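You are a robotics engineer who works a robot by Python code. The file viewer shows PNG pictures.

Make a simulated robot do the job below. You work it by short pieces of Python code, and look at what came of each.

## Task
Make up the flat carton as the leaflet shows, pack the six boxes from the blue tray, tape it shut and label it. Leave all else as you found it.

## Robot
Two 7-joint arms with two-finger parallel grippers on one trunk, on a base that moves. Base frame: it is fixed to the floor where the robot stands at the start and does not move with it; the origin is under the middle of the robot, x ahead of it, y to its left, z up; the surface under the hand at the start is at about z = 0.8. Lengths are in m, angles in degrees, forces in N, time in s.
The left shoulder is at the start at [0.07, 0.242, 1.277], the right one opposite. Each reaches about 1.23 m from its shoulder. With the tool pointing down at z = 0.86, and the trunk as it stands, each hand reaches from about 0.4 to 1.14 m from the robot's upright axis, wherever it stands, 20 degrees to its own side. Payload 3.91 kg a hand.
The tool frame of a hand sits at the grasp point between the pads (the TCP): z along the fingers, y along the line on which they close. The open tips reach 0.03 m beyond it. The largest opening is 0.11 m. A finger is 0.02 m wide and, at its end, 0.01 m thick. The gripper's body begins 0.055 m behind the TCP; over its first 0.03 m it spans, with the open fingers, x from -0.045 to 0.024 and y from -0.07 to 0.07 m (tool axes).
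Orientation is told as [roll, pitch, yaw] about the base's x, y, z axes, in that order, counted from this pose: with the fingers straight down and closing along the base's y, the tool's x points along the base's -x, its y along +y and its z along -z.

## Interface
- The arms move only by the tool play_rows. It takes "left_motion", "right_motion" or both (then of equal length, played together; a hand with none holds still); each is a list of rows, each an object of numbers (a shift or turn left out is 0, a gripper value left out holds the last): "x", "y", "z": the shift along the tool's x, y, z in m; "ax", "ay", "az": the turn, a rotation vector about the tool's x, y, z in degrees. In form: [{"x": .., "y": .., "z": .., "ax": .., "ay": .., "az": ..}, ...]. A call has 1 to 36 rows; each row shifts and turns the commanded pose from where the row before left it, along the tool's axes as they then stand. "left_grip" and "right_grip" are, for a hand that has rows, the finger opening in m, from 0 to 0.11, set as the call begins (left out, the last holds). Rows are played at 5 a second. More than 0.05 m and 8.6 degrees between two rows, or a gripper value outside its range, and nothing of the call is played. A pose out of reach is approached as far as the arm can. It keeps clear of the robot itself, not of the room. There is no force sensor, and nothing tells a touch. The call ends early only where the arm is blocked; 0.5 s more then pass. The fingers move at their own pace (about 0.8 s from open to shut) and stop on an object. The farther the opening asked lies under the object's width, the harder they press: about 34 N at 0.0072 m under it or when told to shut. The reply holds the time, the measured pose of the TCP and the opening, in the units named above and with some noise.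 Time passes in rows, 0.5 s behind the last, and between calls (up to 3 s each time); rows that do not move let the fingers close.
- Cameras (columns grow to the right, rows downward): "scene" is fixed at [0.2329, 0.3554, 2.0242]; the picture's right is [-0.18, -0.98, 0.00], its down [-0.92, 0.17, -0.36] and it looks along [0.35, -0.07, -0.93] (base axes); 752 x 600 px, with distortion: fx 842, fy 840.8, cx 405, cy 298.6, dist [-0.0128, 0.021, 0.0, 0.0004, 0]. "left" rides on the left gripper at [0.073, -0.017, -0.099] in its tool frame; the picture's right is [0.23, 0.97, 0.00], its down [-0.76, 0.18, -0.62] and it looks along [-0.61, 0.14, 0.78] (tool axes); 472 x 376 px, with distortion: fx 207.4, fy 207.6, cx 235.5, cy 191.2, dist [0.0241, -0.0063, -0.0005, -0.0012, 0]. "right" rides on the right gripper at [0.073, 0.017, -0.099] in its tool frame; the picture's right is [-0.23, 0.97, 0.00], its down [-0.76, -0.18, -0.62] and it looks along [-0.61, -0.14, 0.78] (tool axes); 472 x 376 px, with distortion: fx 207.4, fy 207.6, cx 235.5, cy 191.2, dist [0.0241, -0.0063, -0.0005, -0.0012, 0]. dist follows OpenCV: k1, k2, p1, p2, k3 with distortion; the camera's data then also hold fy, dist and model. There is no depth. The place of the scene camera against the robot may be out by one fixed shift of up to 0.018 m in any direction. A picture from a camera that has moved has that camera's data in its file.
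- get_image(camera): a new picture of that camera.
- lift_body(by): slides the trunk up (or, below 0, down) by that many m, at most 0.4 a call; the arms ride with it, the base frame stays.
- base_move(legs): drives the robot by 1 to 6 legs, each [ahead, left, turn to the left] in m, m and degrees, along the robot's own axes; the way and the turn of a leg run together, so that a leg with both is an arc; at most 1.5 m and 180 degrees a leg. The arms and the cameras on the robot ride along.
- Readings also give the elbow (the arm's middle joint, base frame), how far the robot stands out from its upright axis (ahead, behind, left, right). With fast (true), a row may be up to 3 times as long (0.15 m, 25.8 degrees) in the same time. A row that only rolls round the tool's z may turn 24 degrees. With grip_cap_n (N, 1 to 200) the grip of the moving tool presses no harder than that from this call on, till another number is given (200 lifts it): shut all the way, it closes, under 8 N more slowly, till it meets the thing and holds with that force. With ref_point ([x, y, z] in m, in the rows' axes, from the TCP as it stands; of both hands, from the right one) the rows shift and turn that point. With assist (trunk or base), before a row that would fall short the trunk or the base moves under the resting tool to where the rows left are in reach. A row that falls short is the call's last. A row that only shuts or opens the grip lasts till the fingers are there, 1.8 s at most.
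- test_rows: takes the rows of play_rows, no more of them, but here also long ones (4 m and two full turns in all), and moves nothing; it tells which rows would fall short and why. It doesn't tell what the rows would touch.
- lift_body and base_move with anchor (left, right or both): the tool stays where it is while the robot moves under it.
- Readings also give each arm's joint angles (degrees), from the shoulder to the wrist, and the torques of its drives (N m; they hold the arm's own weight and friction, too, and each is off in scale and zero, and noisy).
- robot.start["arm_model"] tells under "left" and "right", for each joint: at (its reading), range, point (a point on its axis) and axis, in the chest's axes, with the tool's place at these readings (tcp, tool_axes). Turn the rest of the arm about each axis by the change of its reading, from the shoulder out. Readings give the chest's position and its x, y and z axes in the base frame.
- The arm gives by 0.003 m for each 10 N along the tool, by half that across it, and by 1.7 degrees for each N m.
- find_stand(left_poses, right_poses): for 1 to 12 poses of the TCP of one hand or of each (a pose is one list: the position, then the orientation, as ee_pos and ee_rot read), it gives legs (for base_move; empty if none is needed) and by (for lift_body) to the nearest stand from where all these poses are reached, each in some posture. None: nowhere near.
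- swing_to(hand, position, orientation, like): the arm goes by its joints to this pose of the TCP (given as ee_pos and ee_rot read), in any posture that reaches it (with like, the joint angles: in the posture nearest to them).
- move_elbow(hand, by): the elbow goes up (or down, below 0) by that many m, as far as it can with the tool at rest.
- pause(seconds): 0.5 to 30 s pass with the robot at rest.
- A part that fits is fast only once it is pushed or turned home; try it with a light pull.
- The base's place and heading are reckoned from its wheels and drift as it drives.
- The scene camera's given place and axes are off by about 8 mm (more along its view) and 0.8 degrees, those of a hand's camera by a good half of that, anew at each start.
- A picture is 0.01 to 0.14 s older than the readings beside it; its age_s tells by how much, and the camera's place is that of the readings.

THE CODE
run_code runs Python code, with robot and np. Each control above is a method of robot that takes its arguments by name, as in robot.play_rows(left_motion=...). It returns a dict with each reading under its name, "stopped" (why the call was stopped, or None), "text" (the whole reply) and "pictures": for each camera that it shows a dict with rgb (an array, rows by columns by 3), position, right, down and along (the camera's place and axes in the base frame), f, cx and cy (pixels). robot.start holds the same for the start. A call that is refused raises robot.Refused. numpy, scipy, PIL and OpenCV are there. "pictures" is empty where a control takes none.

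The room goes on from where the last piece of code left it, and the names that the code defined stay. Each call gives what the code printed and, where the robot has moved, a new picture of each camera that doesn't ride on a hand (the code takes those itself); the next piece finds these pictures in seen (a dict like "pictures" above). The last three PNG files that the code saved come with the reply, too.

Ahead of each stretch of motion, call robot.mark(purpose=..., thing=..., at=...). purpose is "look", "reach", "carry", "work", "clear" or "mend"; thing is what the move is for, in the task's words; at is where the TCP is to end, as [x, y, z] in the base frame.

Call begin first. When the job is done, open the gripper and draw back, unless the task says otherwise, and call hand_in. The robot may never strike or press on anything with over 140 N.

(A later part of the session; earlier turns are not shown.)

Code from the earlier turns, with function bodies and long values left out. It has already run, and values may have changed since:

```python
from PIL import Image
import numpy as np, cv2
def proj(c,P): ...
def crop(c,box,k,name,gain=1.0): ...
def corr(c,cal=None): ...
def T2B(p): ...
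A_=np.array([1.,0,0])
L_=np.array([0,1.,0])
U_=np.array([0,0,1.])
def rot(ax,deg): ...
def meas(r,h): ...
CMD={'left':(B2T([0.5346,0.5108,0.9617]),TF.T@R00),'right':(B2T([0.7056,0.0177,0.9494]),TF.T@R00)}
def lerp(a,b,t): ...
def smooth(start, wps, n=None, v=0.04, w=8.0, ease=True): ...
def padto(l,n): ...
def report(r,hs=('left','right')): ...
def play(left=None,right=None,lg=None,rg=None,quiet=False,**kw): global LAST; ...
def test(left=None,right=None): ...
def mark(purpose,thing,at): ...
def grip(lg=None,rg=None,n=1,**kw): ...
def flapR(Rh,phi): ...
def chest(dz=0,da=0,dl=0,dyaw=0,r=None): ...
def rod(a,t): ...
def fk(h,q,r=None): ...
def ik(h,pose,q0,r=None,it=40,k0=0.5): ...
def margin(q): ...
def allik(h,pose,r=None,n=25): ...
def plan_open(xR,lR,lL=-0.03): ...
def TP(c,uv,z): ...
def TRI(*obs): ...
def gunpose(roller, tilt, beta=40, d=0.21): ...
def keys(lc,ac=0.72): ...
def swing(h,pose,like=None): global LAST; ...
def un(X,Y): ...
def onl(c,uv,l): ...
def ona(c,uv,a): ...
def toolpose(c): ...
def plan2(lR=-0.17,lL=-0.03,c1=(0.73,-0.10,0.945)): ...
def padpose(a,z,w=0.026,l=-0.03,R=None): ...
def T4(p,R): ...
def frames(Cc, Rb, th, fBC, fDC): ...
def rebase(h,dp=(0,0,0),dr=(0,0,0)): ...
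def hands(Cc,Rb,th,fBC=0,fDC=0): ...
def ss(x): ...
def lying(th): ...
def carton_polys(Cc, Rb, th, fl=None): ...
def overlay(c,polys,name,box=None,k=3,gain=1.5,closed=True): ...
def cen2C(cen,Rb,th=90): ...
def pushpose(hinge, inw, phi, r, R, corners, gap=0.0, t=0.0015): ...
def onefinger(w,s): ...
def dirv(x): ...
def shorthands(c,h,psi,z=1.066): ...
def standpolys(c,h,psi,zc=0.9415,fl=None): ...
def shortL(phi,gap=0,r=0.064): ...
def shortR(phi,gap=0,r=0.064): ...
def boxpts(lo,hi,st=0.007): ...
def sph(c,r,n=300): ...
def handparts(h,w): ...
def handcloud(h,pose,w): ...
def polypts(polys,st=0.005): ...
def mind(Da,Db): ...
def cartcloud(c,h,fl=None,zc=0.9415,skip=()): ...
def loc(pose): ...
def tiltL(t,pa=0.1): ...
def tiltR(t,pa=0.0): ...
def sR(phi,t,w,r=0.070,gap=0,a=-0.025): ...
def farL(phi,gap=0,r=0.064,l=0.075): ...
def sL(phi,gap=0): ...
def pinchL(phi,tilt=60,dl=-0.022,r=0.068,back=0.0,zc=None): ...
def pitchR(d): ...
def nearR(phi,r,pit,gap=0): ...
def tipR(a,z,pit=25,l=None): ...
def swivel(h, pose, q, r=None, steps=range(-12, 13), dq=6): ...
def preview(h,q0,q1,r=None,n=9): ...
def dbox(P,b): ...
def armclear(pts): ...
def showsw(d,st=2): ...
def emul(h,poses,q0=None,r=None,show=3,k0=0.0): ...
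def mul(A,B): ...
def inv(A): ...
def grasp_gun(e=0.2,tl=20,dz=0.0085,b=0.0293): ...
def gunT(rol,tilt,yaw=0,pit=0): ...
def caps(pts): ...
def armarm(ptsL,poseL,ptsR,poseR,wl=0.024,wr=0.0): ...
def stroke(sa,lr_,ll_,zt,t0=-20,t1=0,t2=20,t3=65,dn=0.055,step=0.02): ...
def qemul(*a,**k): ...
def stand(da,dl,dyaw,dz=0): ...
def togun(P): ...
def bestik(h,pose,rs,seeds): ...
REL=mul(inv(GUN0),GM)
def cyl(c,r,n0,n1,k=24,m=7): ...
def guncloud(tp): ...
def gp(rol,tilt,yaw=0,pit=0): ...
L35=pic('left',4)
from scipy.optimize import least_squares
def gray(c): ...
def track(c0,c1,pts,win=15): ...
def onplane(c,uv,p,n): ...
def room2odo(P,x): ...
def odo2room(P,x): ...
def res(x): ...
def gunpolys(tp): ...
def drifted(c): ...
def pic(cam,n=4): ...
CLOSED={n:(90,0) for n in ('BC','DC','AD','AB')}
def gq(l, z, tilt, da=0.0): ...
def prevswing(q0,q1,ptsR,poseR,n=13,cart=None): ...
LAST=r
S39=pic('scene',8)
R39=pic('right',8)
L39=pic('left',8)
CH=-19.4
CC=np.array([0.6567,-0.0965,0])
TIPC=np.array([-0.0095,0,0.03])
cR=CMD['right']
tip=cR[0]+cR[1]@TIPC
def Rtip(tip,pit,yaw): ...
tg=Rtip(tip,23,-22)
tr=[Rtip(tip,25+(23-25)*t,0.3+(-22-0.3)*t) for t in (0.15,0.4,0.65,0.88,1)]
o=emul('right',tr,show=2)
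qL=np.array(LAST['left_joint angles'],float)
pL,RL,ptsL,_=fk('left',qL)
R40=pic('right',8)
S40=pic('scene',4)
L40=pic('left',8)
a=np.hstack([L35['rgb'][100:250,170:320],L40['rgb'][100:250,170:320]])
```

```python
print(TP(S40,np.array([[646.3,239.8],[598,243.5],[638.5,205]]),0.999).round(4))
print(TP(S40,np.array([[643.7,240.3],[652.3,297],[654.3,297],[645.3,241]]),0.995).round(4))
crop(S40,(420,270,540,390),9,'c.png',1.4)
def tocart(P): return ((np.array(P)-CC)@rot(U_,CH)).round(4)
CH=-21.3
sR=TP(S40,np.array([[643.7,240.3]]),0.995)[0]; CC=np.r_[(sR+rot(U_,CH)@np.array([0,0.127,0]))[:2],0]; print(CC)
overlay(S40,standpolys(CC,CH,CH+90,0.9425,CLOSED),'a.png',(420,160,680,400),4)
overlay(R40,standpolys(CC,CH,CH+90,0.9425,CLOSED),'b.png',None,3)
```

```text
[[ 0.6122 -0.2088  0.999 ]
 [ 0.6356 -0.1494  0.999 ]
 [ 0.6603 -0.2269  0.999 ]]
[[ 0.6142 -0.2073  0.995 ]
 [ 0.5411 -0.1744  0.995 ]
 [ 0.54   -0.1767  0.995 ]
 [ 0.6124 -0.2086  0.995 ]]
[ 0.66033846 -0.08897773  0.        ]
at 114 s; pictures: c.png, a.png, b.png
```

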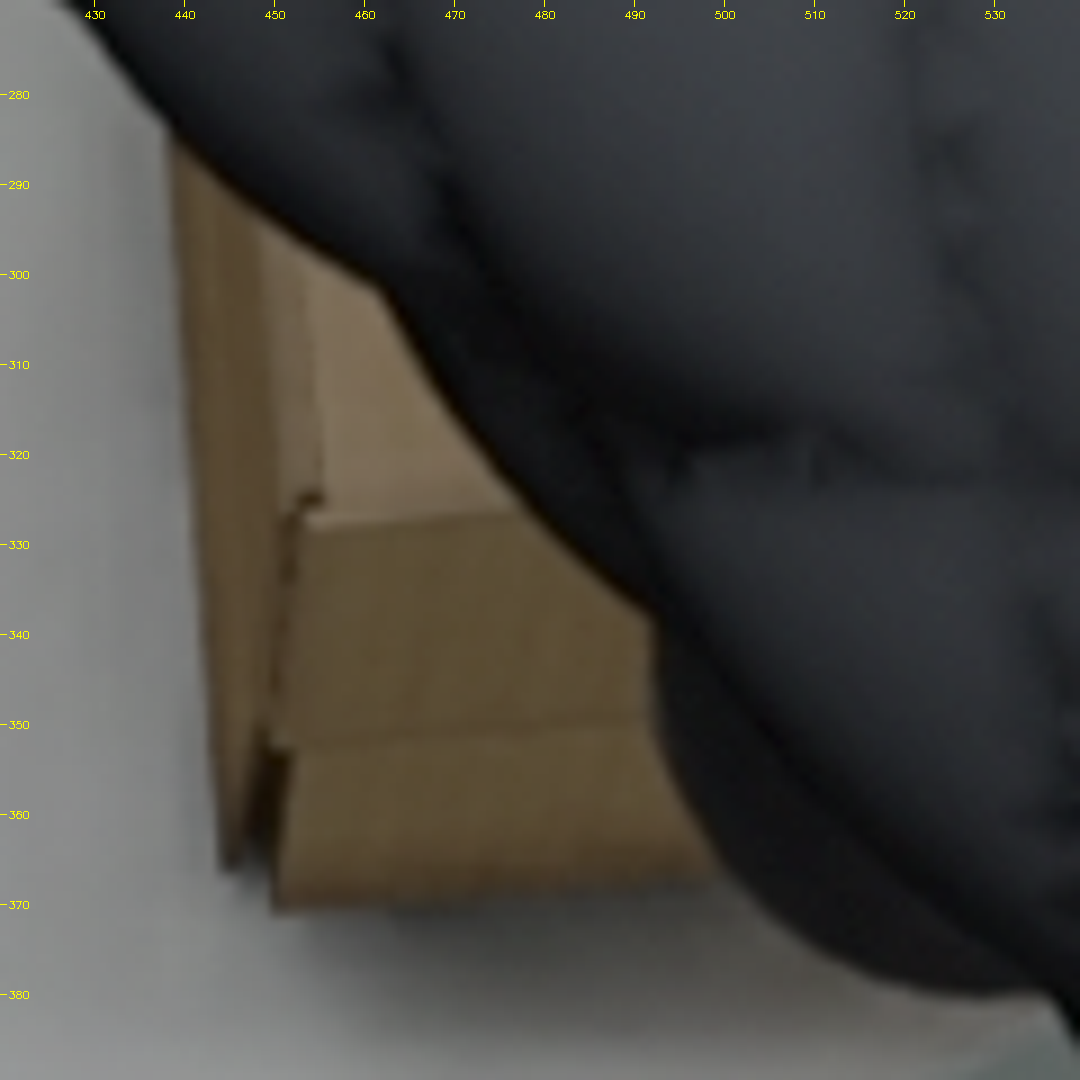

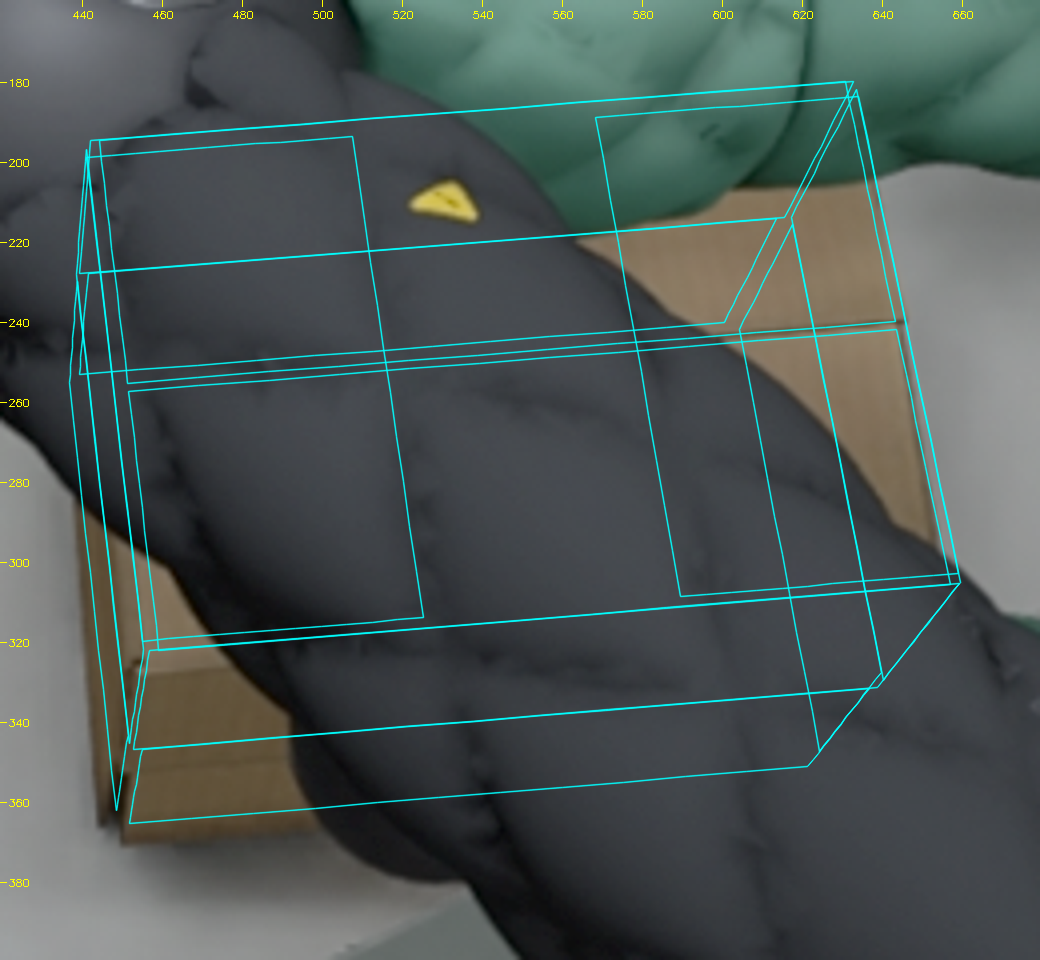

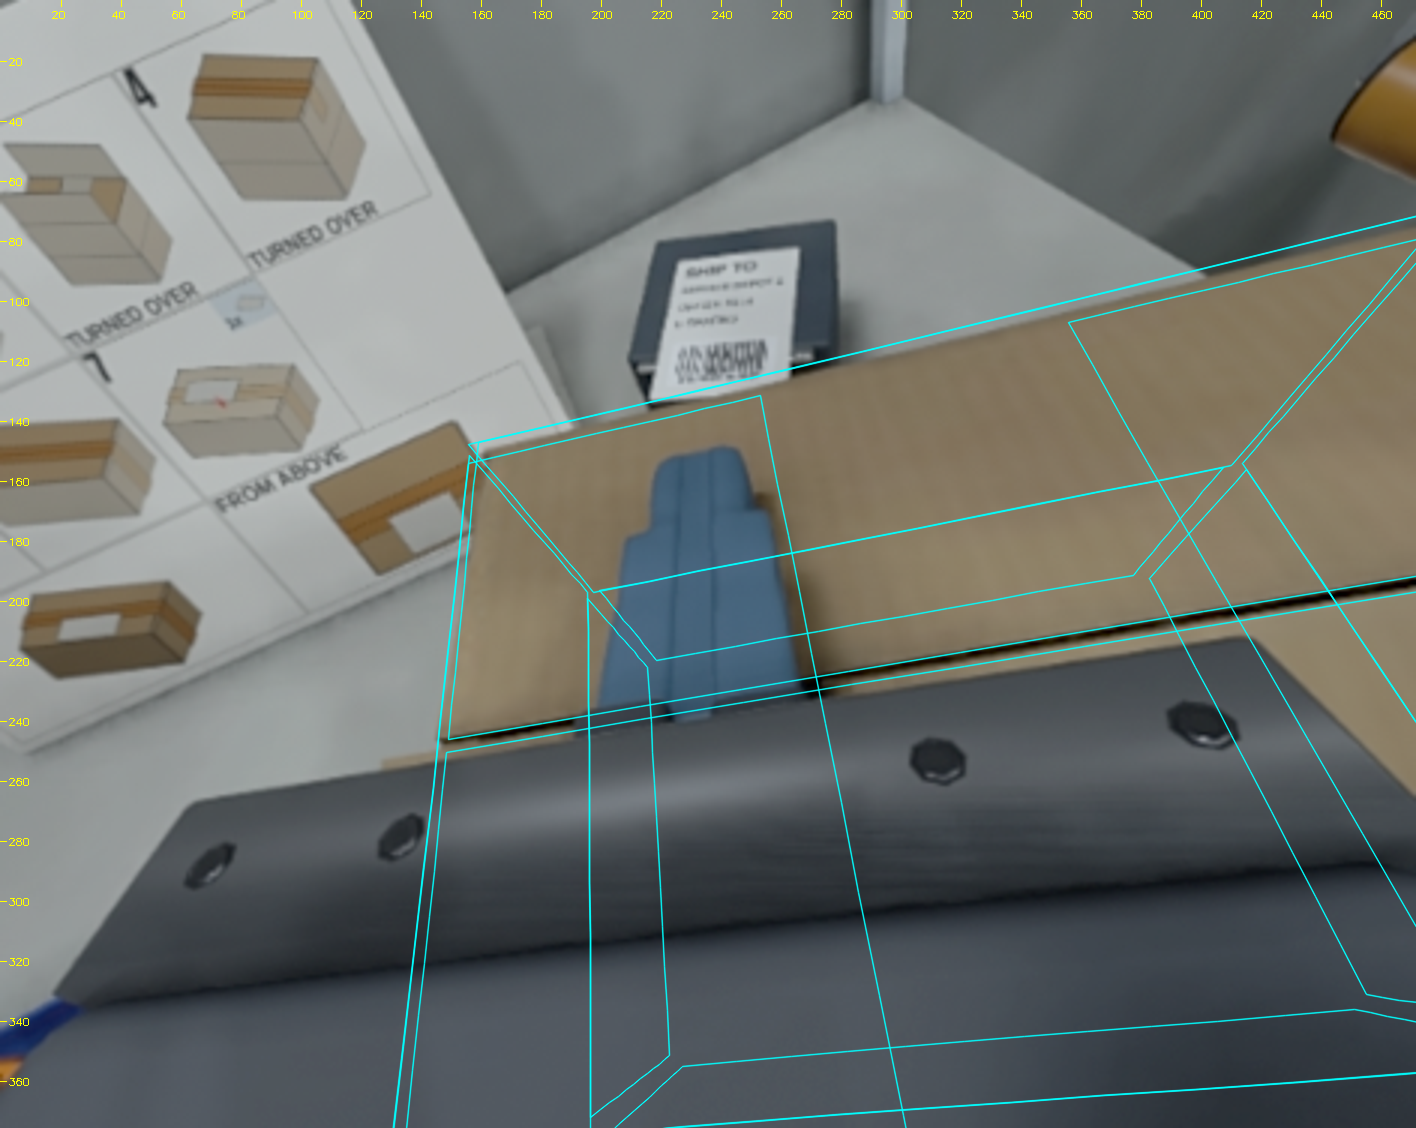

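```python
crop(R40,(110,200,210,275),12,'a.png',1.4); crop(L40,(0,170,130,300),8,'b.png',1.4)
def cmodel(x):
    a,l,h,sh,zt,fn,ff,rl,pt=x
    Q=rot(U_,h)@rot(L_,rl)@rot(A_,pt); o=np.array([a,l,zt])
    f=lambda P:np.array(P,float)@Q.T+o
    def flap(s,fa):   # s=-1 near,+1 far ; returns root L, root R, tip R, tip L (top face)
        d=np.array([-s*np.cos(np.radians(fa)),0,np.sin(np.radians(fa))]); r0=np.array([s*0.0915,s*sh/2,0])
        return f([r0+L_*0.127,r0-L_*0.127,r0-L_*0.127+d*0.09,r0+L_*0.127+d*0.09])
    def wall(s,dz): return f([[s*0.093,s*sh/2+0.13,dz],[s*0.093,s*sh/2-0.13,dz]])
    def endw(s,dz): return f([[0.09,sh/2+s*0.133,dz],[-0.09,-sh/2+s*0.133,dz]])
    return dict(nf=flap(-1,fn),ff=flap(1,ff),nw=wall(-1,-0.001),fw=wall(1,-0.0005),nwl=wall(-1,-0.1035),lw=endw(1,-0.004),rw=endw(-1,-0.004))
def dline(c,P,Q,uv):
    u=proj(corr(c),T2B(np.linspace(P-(Q-P)*0.05,Q+(Q-P)*0.05,60))); d=np.linalg.norm(u-uv,axis=1); i=min(max(np.argmin(d),0),58)
    t=u[i+1]-u[i]; t/=np.linalg.norm(t); e=np.array(uv)-u[i]; return t[0]*e[1]-t[1]*e[0]
def dpt(c,P,uv): return proj(corr(c),T2B(P[None]))[0]-uv
def cres(x):
    m=cmodel(x); r=[]
    r+=list(dpt(S40,m['ff'][2],(646.3,239.6))); r.append(dline(S40,m['ff'][1],m['ff'][2],(638.5,205))); r.append(dline(S40,m['ff'][2],m['ff'][3],(600,242.8)))
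    r+=[dline(S40,m['nf'][1],m['nf'][2],u) for u in ((643.7,241),(652.0,295))]
    r+=[dline(S40,m['nf'][0],m['nf'][3],u) for u in ((455.5,322),(453.5,299))]
    r+=list(dpt(S40,m['nw'][0],(453,328.2))); r.append(dline(S40,*m['nw'],(476,326.5)))
    r+=list(dpt(S40,m['nwl'][0],(450,352.8))); r.append(dline(S40,*m['nwl'],(491,349)))
    r+=[dline(S40,*m['lw'],u) for u in ((450.7,322),(448.5,295))]
    r+=[dline(S40,*m['rw'],u) for u in ((645.3,243),(654.2,295))]
    w=0.5
    r+=list(w*dpt(R40,m['fw'][0],(160.5,149.5))); r+=[w*dline(R40,*m['fw'],u) for u in ((300,117),(470,75.5))]
    r+=list(w*dpt(R40,m['ff'][3],(146.3,246))); r+=[w*dline(R40,m['ff'][2],m['ff'][3],u) for u in ((290,222),(470,191.5))]
    r+=list(w*dpt(R40,m['nf'][3],(127.3,254))); r+=[w*dline(R40,m['nf'][2],m['nf'][3],u) for u in ((290,225.5),(470,196))]
    r+=list(w*dpt(L40,m['fw'][0],(51,190)))
    r+=[(x[4]-0.996)/0.003,x[7]/2,x[8]/1]
    return np.array(r)
s=least_squares(cres,[0.658,-0.089,-21.3,0,0.996,2,2,0,0],x_scale=[.001,.001,1,.001,.001,1,1,1,1]); print(s.x.round(4)); print(cres(s.x).round(1))
```

```text
[ 6.57700e-01 -8.66000e-02 -2.09964e+01 -7.50000e-03  9.91800e-01
  1.03407e+01  5.57080e+00  2.45700e-01 -1.08000e-02]
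[ 0.5 -0.8 -0.4 -0.   0.2  0.4  0.   0.4  0.6 -1.1  1.4 -0.1 -1.   0.8
 -0.1  0.1  0.7  0.7 -0.7  0.7 -0.2 -0.1 -0.3  1.1  0.4  0.2 -0.4  0.7
  0.8  0.3  0.9  1.3 -1.4  0.1 -0. ]
at 114 s; pictures: a.png, b.png
```

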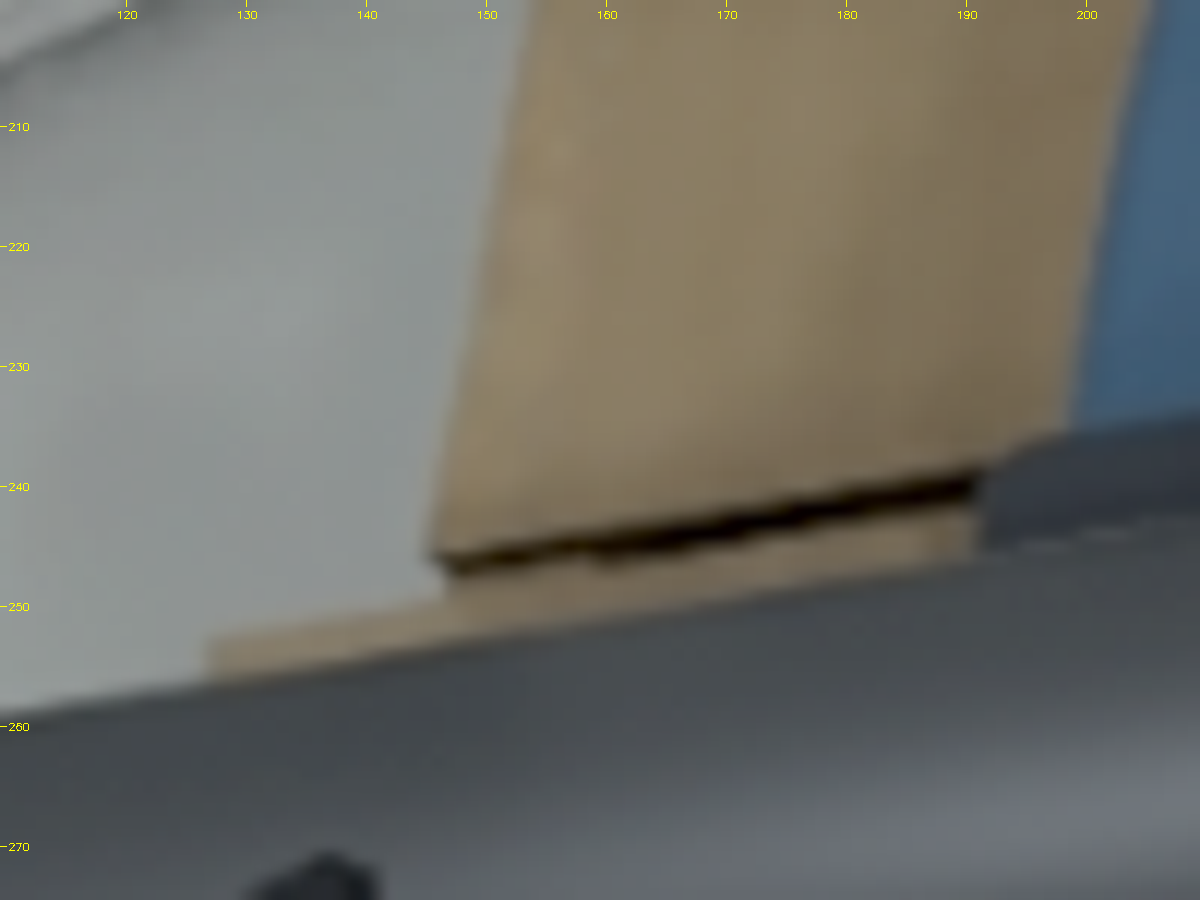

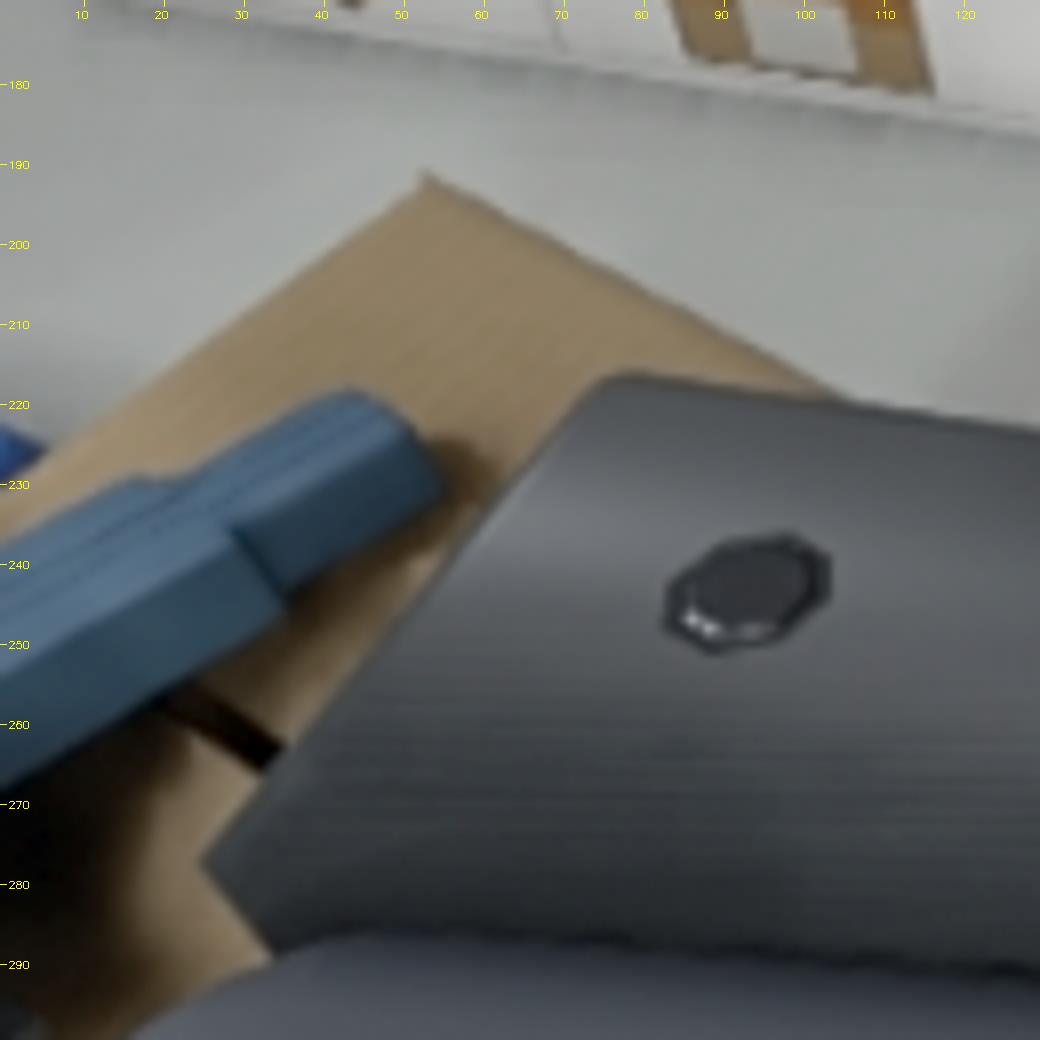

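```python
CC=np.array([0.6577,-0.0866,0]); CH=-21.0; zt=0.996
cL=CMD['left']
w1=gq(-0.172,0.995,-15,0.09); w1=(w1[0],lerp(cL,w1,0.4)[1]); w1=(cL[0]+np.array([-0.012,-0.022,-0.004]),w1[1])
w2=gq(-0.172,0.965,-15,0.03); st0=gq(-0.158,0.945,-15)
trL=smooth(cL,[w1,w2,st0],v=0.03,w=6); print(len(trL))
o=emul('left',trL,show=2)
qR=np.array(LAST['right_joint angles'],float); pR,RR,ptsR,_=fk('right',qR); cart=cartcloud(CC,CH,CLOSED,0.943)
for ps,x in zip(trL,o): print(armarm(x[2],ps,ptsR,(pR,RR)),mind(guncloud(ps),cart)[0],tocart(guncloud(ps)['roller'].mean(0)))
def strokeC(t0=-15,t1=0,t2=45,t3=65):
    return [gq(p[1],p[2],t) for p,t in stroke(0,-0.133,0.133,zt,t0,t1,t2,t3)]
ps=strokeC(); o2=emul('left',ps,o[-1][0],show=2)
Rback=Rtip(loc((np.array([-0.035,0.067,0.9935]),np.eye(3)))[0],25,CH)
qb,_,ptsb=ik('right',Rback,qR,k0=0); print(qb.round(0))
for i,(p,x) in enumerate(zip(ps,o2)):
    if i%2==0: print(i,tocart(guncloud(p)['roller'].mean(0)),armarm(x[2],p,ptsR,(pR,RR)),mind(guncloud(p),handcloud('right',(pR,RR),0))[0],'| back',armarm(x[2],p,ptsb,Rback),mind(guncloud(p),handcloud('right',Rback,0))[0])
```

```text
8
0 [  85.   21. -111.  121.    8. -101.  -83.] err 0.000 m 14 elb [0.6  0.11 1.4 ] (np.float64(0.392), 'table')
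2 [  86.   23. -114.  125.    3.  -96.  -84.] err 0.000 m 19 elb [0.6  0.12 1.4 ] (np.float64(0.385), 'table')
4 [  85.   25. -118.  131.   -2.  -94.  -84.] err 0.000 m 13 elb [0.59 0.14 1.4 ] (np.float64(0.38), 'table')
6 [  84.   27. -122.  135.   -8.  -95.  -83.] err 0.000 m 9 elb [0.58 0.16 1.38] (np.float64(0.371), 'table')
7 [  83.   27. -123.  135.   -9.  -95.  -83.] err 0.000 m 9 elb [0.58 0.16 1.38] (np.float64(0.368), 'table')
left min clearance (np.float64(0.368), 'table') at 7 min margin 9 max err 0.000
[0.145 0.151 0.125 0.233] (14, 'roller', 'BC') [ 0.1064 -0.1517  0.9986]
[0.141 0.142 0.126 0.236] (24, 'roller', 'DC') [ 0.1077 -0.1641  0.9952]
[0.12  0.121 0.124 0.227] (24, 'roller', 'DC') [ 0.0901 -0.1677  0.9876]
[0.101 0.101 0.121 0.217] (23, 'roller', 'DC') [ 0.0701 -0.1689  0.98  ]
[0.084 0.084 0.119 0.208] (25, 'roller', 'DC') [ 0.0501 -0.1703  0.9724]
[0.069 0.069 0.109 0.198] (26, 'roller', 'DC') [ 0.0297 -0.1698  0.9635]
[0.053 0.053 0.096 0.184] (19, 'roller', 'DC') [ 0.0095 -0.1622  0.951 ]
[0.047 0.042 0.09  0.178] (15, 'roller', 'DC') [ 5.00e-04 -1.58e-01  9.45e-01]
0 [  84.   29. -124.  135.  -10.  -94.  -82.] err 0.000 m 9 elb [0.58 0.18 1.38] (np.float64(0.362), 'table')
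2 [  86.   29. -122.  138.   -7.  -94.  -84.] err 0.000 m 6 elb [0.58 0.18 1.4 ] (np.float64(0.37), 'upright')
4 [  88.   34. -119.  140.   -5.  -90.  -82.] err 0.000 m 4 elb [0.56 0.22 1.42] (np.float64(0.332), 'upright')
6 [  89.   43. -118.  142.   -6.  -80.  -76.] err 0.000 m 2 elb [0.51 0.29 1.43] (np.float64(0.259), 'upright')
8 [  90.   54. -119.  141.   -9.  -67.  -71.] err 0.000 m 3 elb [0.45 0.37 1.44] (np.float64(0.188), 'upright')
10 [  91.   63. -119.  139.  -11.  -53.  -66.] err 0.000 m 5 elb [0.38 0.42 1.44] (np.float64(0.14), 'beam_hi')
12 [  90.   71. -118.  136.  -14.  -40.  -60.] err 0.000 m 8 elb [0.31 0.46 1.44] (np.float64(0.106), 'beam_hi')
14 [  88.   77. -115.  131.  -18.  -28.  -51.] err 0.000 m 13 elb [0.26 0.48 1.44] (np.float64(0.085), 'beam_hi')
16 [  83.   81. -110.  125.  -29.  -17.  -35.] err 0.000 m 19 elb [0.22 0.49 1.43] (np.float64(0.073), 'beam_hi')
18 [ 68.  83. -94. 118. -62.  -9.   3.] err 0.000 m 26 elb [0.2  0.5  1.42] (np.float64(0.063), 'beam_hi')
20 [  64.   83.  -91.  110. -120.  -13.   69.] err 0.000 m 34 elb [0.2  0.5  1.41] (np.float64(0.061), 'beam_hi')
22 [  65.   80.  -98.  102. -129.  -25.   90.] err 0.000 m 35 elb [0.22 0.49 1.4 ] (np.float64(0.063), 'beam_hi')
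24 [  62.   78.  -98.   99. -127.  -27.   87.] err 0.000 m 37 elb [0.23 0.49 1.38] (np.float64(0.066), 'beam_hi')
25 [  61.   77.  -98.   98. -126.  -29.   85.] err 0.000 m 38 elb [0.24 0.48 1.37] (np.float64(0.069), 'beam_hi')
left min clearance (np.float64(0.06), 'beam_hi') at 19 min margin 2 max err 0.000
[  24.  -10.  -67.   90.  -48.  -98. -106.]
0 [ 5.00e-04 -1.45e-01  9.41e-01] [0.04  0.036 0.086 0.165] (150, 'roller', 'body') | back [0.057 0.057 0.093 0.189] (183, 'roller', 'body')
2 [ 5.000e-04 -1.450e-01  9.777e-01] [0.076 0.067 0.113 0.177] (135, 'roller', 'body') | back [0.091 0.091 0.119 0.202] (172, 'roller', 'body')
4 [ 5.000e-04 -1.434e-01  1.002e+00] [0.102 0.091 0.13  0.168] (128, 'roller', 'body') | back [0.116 0.117 0.138 0.19 ] (165, 'roller', 'body')
6 [ 5.000e-04 -1.330e-01  1.008e+00] [0.107 0.09  0.13  0.128] (117, 'roller', 'body') | back [0.119 0.12  0.132 0.15 ] (155, 'roller', 'body')
8 [ 5.000e-04 -9.210e-02  1.008e+00] [0.094 0.076 0.112 0.07 ] (77, 'roller', 'body') | back [0.106 0.106 0.114 0.093] (123, 'roller', 'body')
10 [ 5.000e-04 -5.120e-02  1.008e+00] [0.078 0.06  0.082 0.028] (37, 'roll', 'body') | back [0.088 0.088 0.09  0.049] (90, 'roll', 'body')
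12 [ 5.000e-04 -1.020e-02  1.008e+00] [0.061 0.041 0.061 0.027] (5, 'roll', 'body') | back [0.068 0.068 0.068 0.029] (57, 'roller', 'fing')
14 [5.000e-04 3.070e-02 1.008e+00] [0.067 0.05  0.067 0.044] (1, 'plate', 'fing') | back [0.068 0.068 0.068 0.043] (16, 'roller', 'fing')
16 [5.000e-04 7.160e-02 1.008e+00] [0.096 0.075 0.096 0.076] (0, 'roller', 'fing') | back [0.092 0.092 0.092 0.078] (3, 'roller', 'fing')
18 [5.000e-04 1.125e-01 1.008e+00] [0.139 0.116 0.139 0.112] (4, 'roll', 'body') | back [0.132 0.132 0.132 0.121] (25, 'roller', 'fing')
20 [5.0000e-04 1.3900e-01 1.0064e+00] [0.182 0.158 0.182 0.146] (26, 'blade', 'body') | back [0.173 0.171 0.173 0.147] (52, 'roller', 'fing')
22 [5.00e-04 1.45e-01 9.96e-01] [0.213 0.186 0.213 0.171] (37, 'blade', 'body') | back [0.201 0.198 0.198 0.164] (58, 'roller', 'fing')
24 [5.000e-04 1.450e-01 9.593e-01] [0.211 0.186 0.211 0.169] (47, 'roll', 'body') | back [0.197 0.196 0.193 0.156] (66, 'roller', 'fing')
at 114 s; pictures: none, as the robot has not moved
```

```python
trR=[Rtip(tip,23+(20.3-23)*min(1,1.5*t),-22+3*max(0,(t-0.4)/0.6)) for t in np.linspace(0,1,9)[1:]]
mark('work','tape',tuple(st0[0]))
r=play(trL,trR)
R41=pic('right',8); S41=pic('scene',8); L41=pic('left',8)
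overlay(S41,gunpolys(meas(LAST,'left')),'a.png',(560,140,752,340),6)
crop(R41,(0,0,472,376),3,'b.png',1.3)
```

```text
left p [ 0.5603 -0.3044  1.1291] err mm [-0.3  0.8  1. ] rot err [0.  0.2 0. ] w 0.0219 q [83.3, 26.2, -122.8, 135.9, -8.7, -96.6, -83.0] tq [36.79, 1.41, 12.77, 8.42, -2.11, -1.23, -0.16] elb [0.58 0.16 1.38]
right p [ 0.6966 -0.0399  1.0188] err mm [-1.2 -0.1  6. ] rot err [ 0.4 -0.2 -0.8] w 0.0 q [27.1, -6.6, -65.4, 89.1, -47.2, -92.1, -105.1] tq [23.99, -15.91, 2.85, 12.8, 0.35, 0.01, 0.04] elb [ 0.32 -0.43  0.99]
t 117.0 stopped None chest [0.0812, -0.2486, 1.4561]
at 117 s; pictures: scene, a.png, b.png
```

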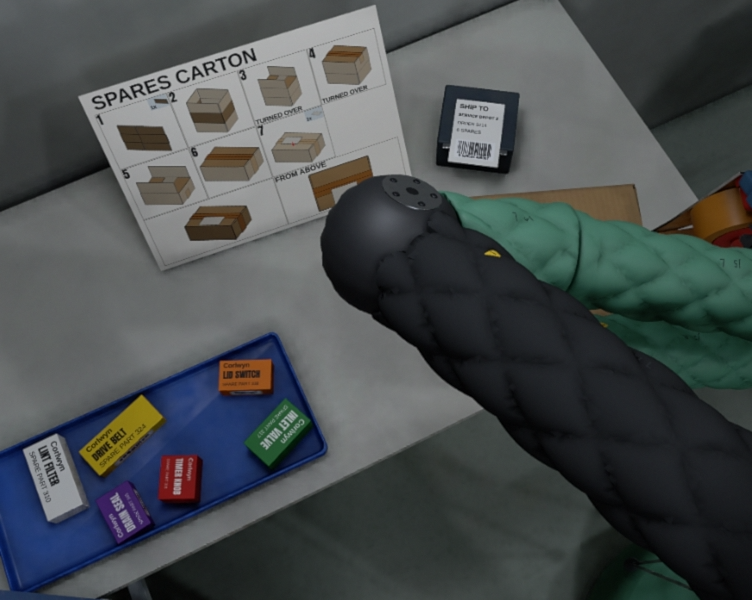

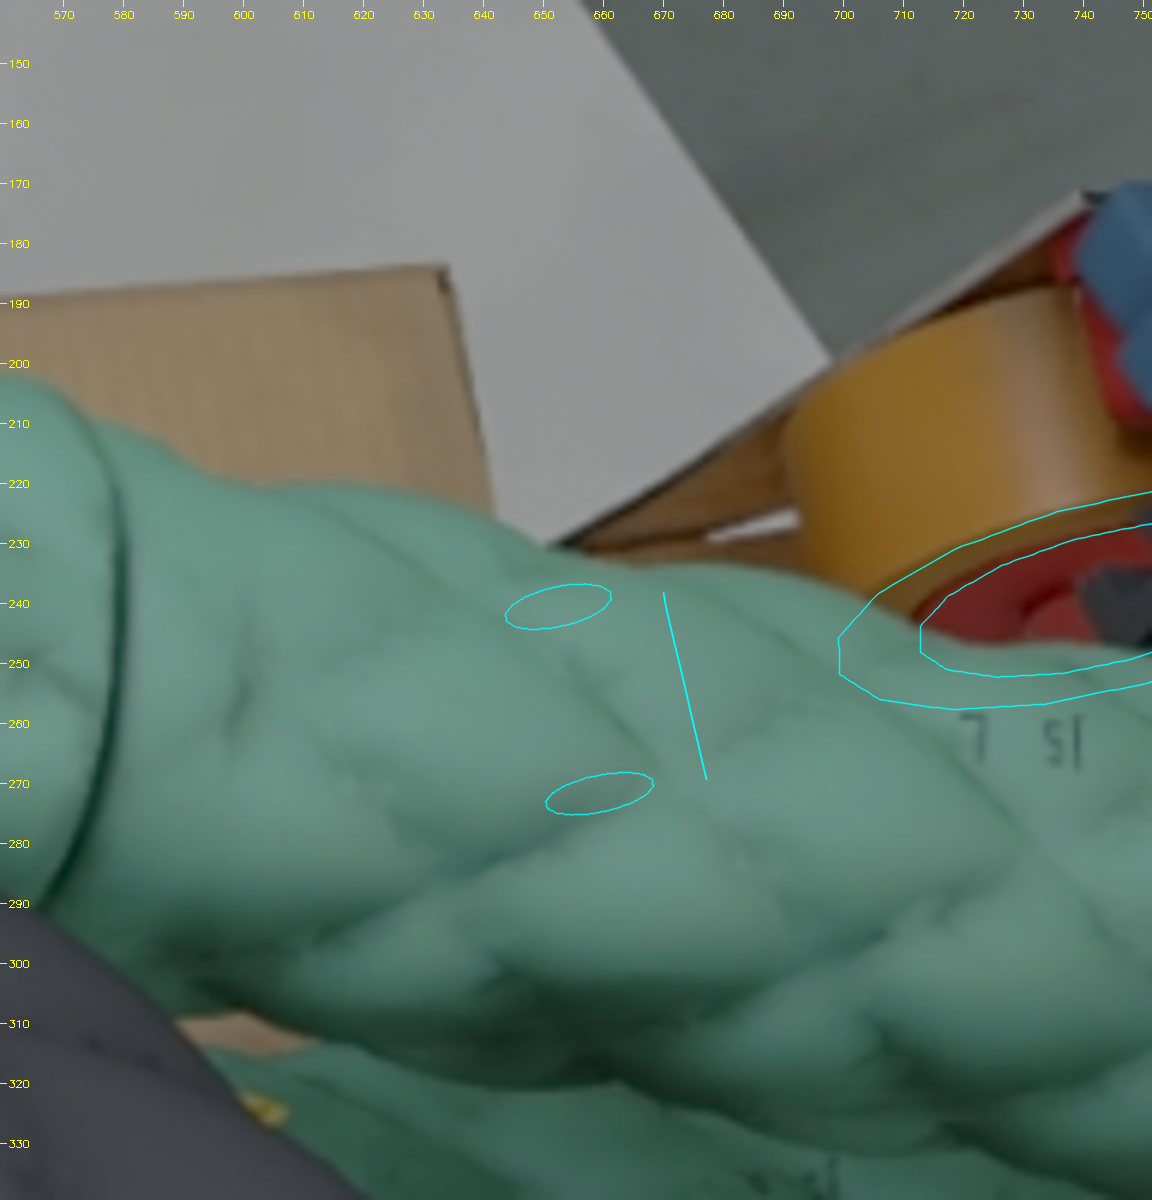

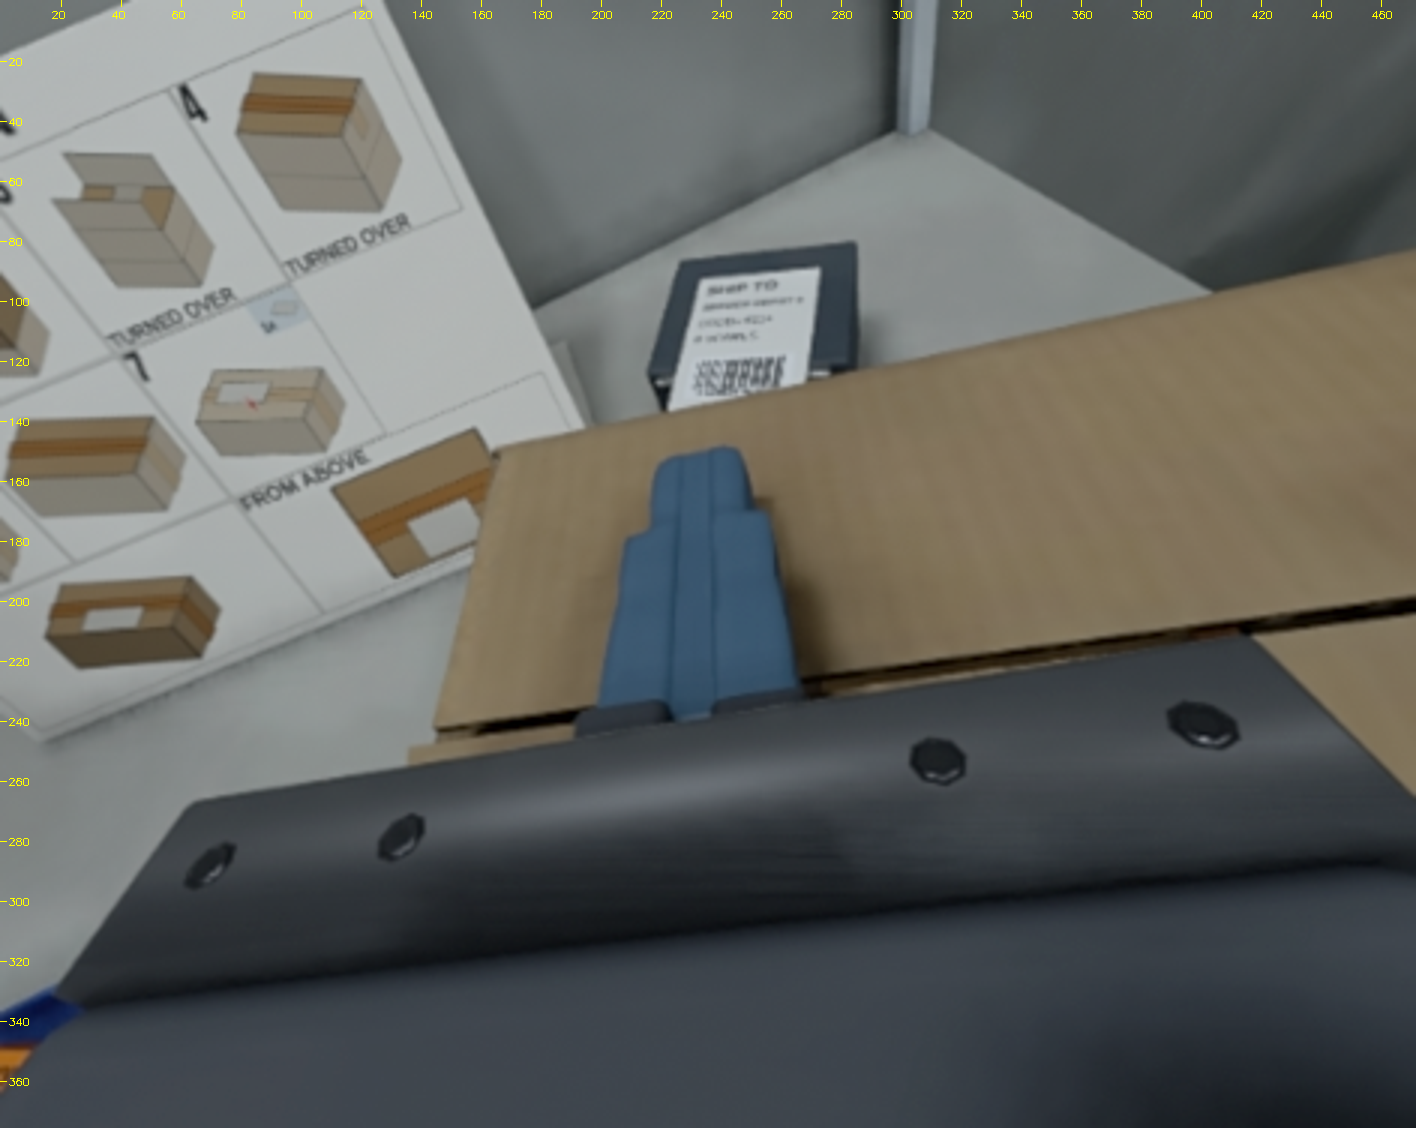

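```python
mL=meas(LAST,'left'); g=mul(mL,inv(REL))
def gpts(P,g=g): return np.array(P)@g[1].T+g[0]
PL=[[-0.0064,0.0157,-0.0265],[0.0079,0.0835,-0.0265],[0.0178,0.1786,-0.0265],[0.074,0.1786,-0.0265]]
overlay(S41,[gpts(PL)]+gunpolys(mL),'a.png',(620,150,752,290),9,closed=False)
crop(S41,(480,165,660,245),7,'b.png',1.3)
crop(R41,(110,130,210,275),8,'c.png',1.3)
print(proj(corr(S41),T2B(gpts(PL))))
```

```text
[[653.88025372 233.75344469]
 [690.69734081 210.90109692]
 [742.05124151 174.11857897]
 [781.56929512 176.43923342]]
at 117 s; pictures: a.png, b.png, c.png
```

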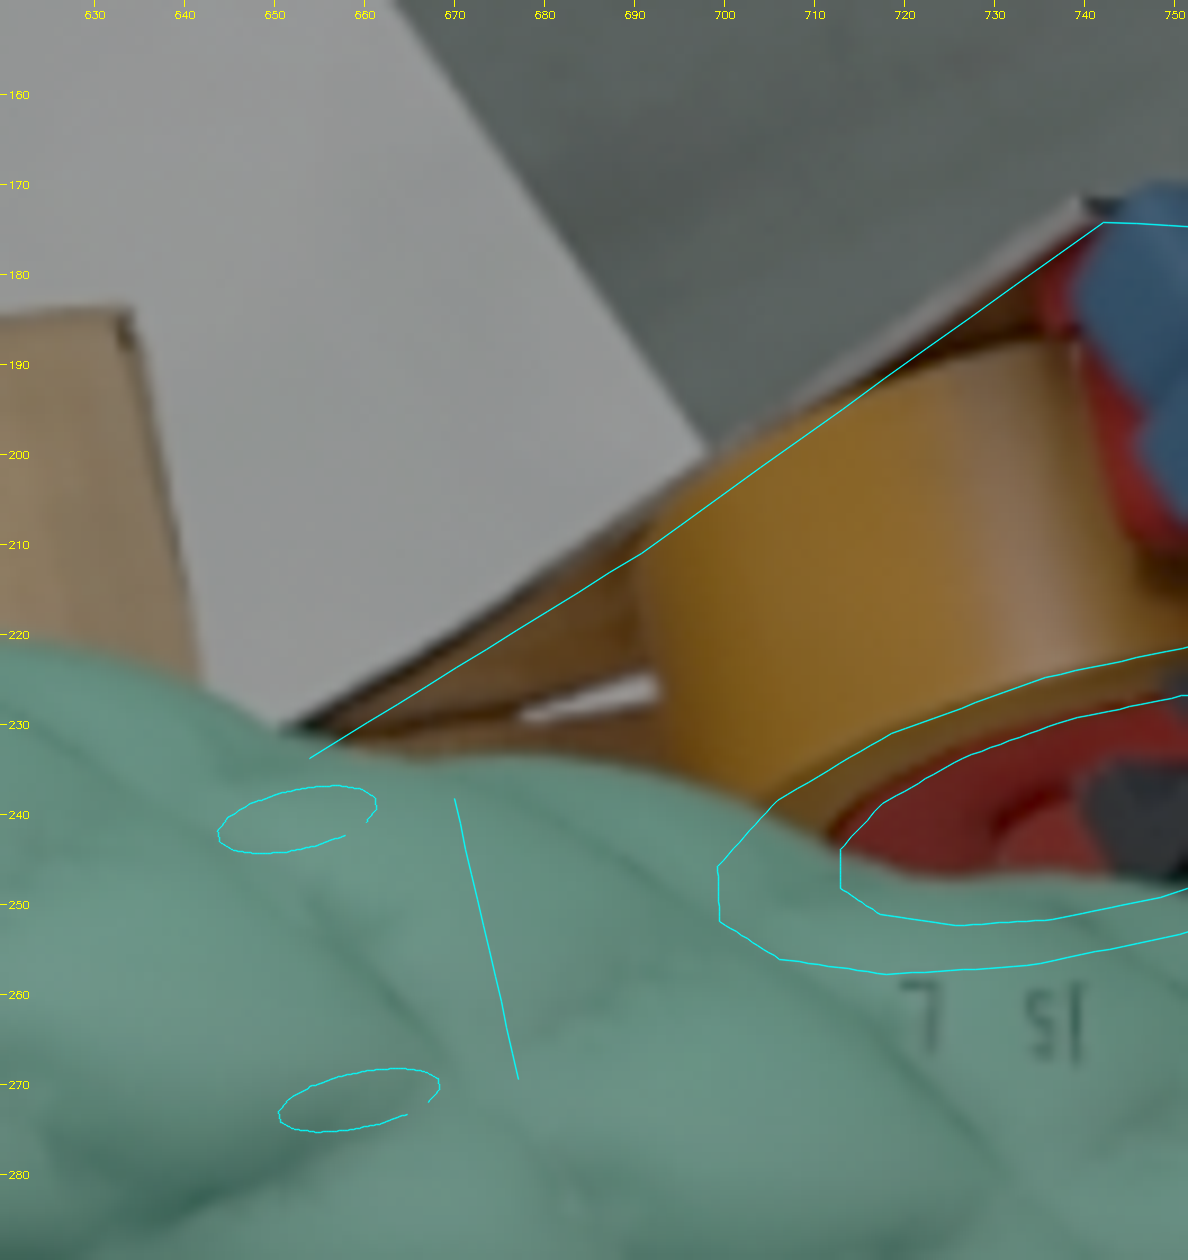

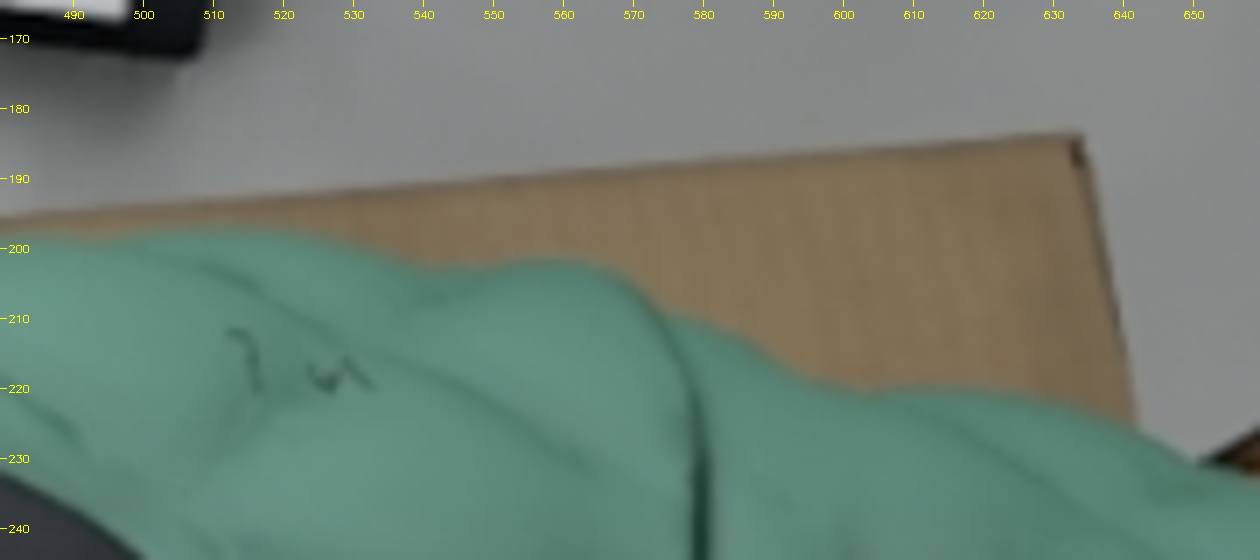

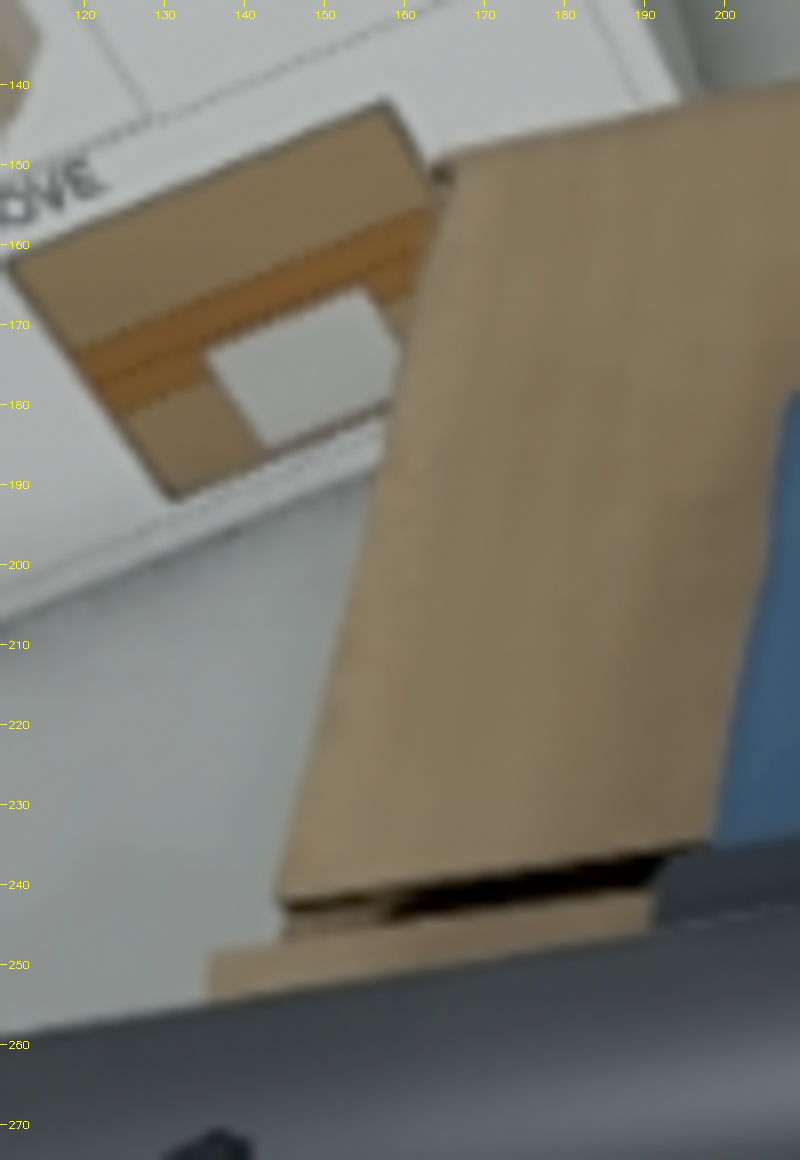

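```python
x40=s.x.copy()
def cres(x):
    m=cmodel(x); r=[]
    r+=list(dpt(S41,m['fw'][1],(634.2,183.2))); r+=[dline(S41,*m['fw'],u) for u in ((480,195.3),(560,189.0))]
    r+=[dline(S41,*m['rw'],(636.3,190)),dline(S41,m['ff'][1],m['ff'][2],(641.3,222))]
    w=0.5
    r+=list(w*dpt(R41,m['fw'][0],(163.5,149.5))); r+=[w*dline(R41,*m['fw'],u) for u in ((300,121),(470,82.7))]
    r+=list(w*dpt(R41,m['ff'][3],(144,242))); r+=[w*dline(R41,m['ff'][2],m['ff'][3],u) for u in ((290,222.5),(470,198.7))]
    r+=list(w*dpt(R41,m['nf'][3],(135.5,248.5))); r+=[w*dline(R41,m['nf'][2],m['nf'][3],u) for u in ((290,228),(470,204))]
    r+=[(x[4]-0.995)/0.003,x[7]/2,x[8]/1,(x[3]+0.003)/0.003]
    return np.array(r)
s=least_squares(cres,x40,x_scale=[.001,.001,1,.001,.001,1,1,1,1]); print(s.x.round(4)); print(cres(s.x).round(1))
```

```text
[ 6.57100e-01 -8.76000e-02 -2.15145e+01 -2.00000e-03  9.93600e-01
  7.56320e+00  5.46370e+00  1.61780e+00 -4.44400e-01]
[-0.5 -1.2  1.2  1.2  0.4  0.6  0.6  0.5 -0.5 -1.3 -0.7  0.5  0.3  0.4
 -0.2 -0.1 -0.1  0.5 -0.5  0.8 -0.4  0.3]
at 117 s; pictures: none, as the robot has not moved
```

```python
CC=np.array([0.6571,-0.0876,0]); CH=-21.5; DA=-0.004
def rolpos(r=None): 
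    g=mul(meas(r or LAST,'left'),inv(REL)); return tocart(g[0]+g[1]@np.array([0,0,-0.004]))
def st(r=None):
    r=r or LAST; print('roller',rolpos(r),'cmd',tocart(mul(CMD['left'],inv(REL))[0]))
st()
r=play([gq(-0.150,0.945,-15,DA),gq(-0.143,0.945,-15,DA),gq(-0.139,0.945,-15,DA)]); st(); report(r,['right'])
S42=pic('scene',8); R42=pic('right',4)
print(track(S41,S42,[[634,184]],9),track(R41,R42,[[165,151],[146,242],[137,249]],9))
crop(S42,(620,150,752,290),7,'a.png',1.4)
```

```text
roller [ 0.0043 -0.1563  0.9458] cmd [ 0.0016 -0.1568  0.945 ]
left p [ 0.5606 -0.2879  1.1286] err mm [-0.8 -1.7  0.5] rot err [-1.8  0.6 -0.4] w 0.0219 q [83.5, 29.1, -123.9, 137.1, -11.1, -94.0, -81.7] tq [37.88, 4.51, 11.47, 6.82, -1.6, -2.68, -0.93] elb [0.57 0.19 1.38]
t 118.1 stopped None chest [0.0808, -0.2491, 1.4561]
roller [ 8.00e-04 -1.47e-01  9.43e-01] cmd [-0.004 -0.139  0.945]
right p [ 0.6966 -0.0404  1.0188] err mm [-1.2 -0.5  6. ] rot err [ 0.5 -0.2 -0.8] w 0.0 q [27.1, -6.6, -65.4, 89.1, -47.1, -92.1, -105.0] tq [23.42, -16.01, 3.33, 11.75, 0.11, -0.37, 0.18] elb [ 0.32 -0.43  0.99]
t 118.1 stopped None chest [0.0808, -0.2491, 1.4561]
[[634.105   183.89008]] [[164.76509 151.02522]
 [145.68219 242.08542]
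 [136.9074  249.20755]]
at 118 s; pictures: scene, a.png
```

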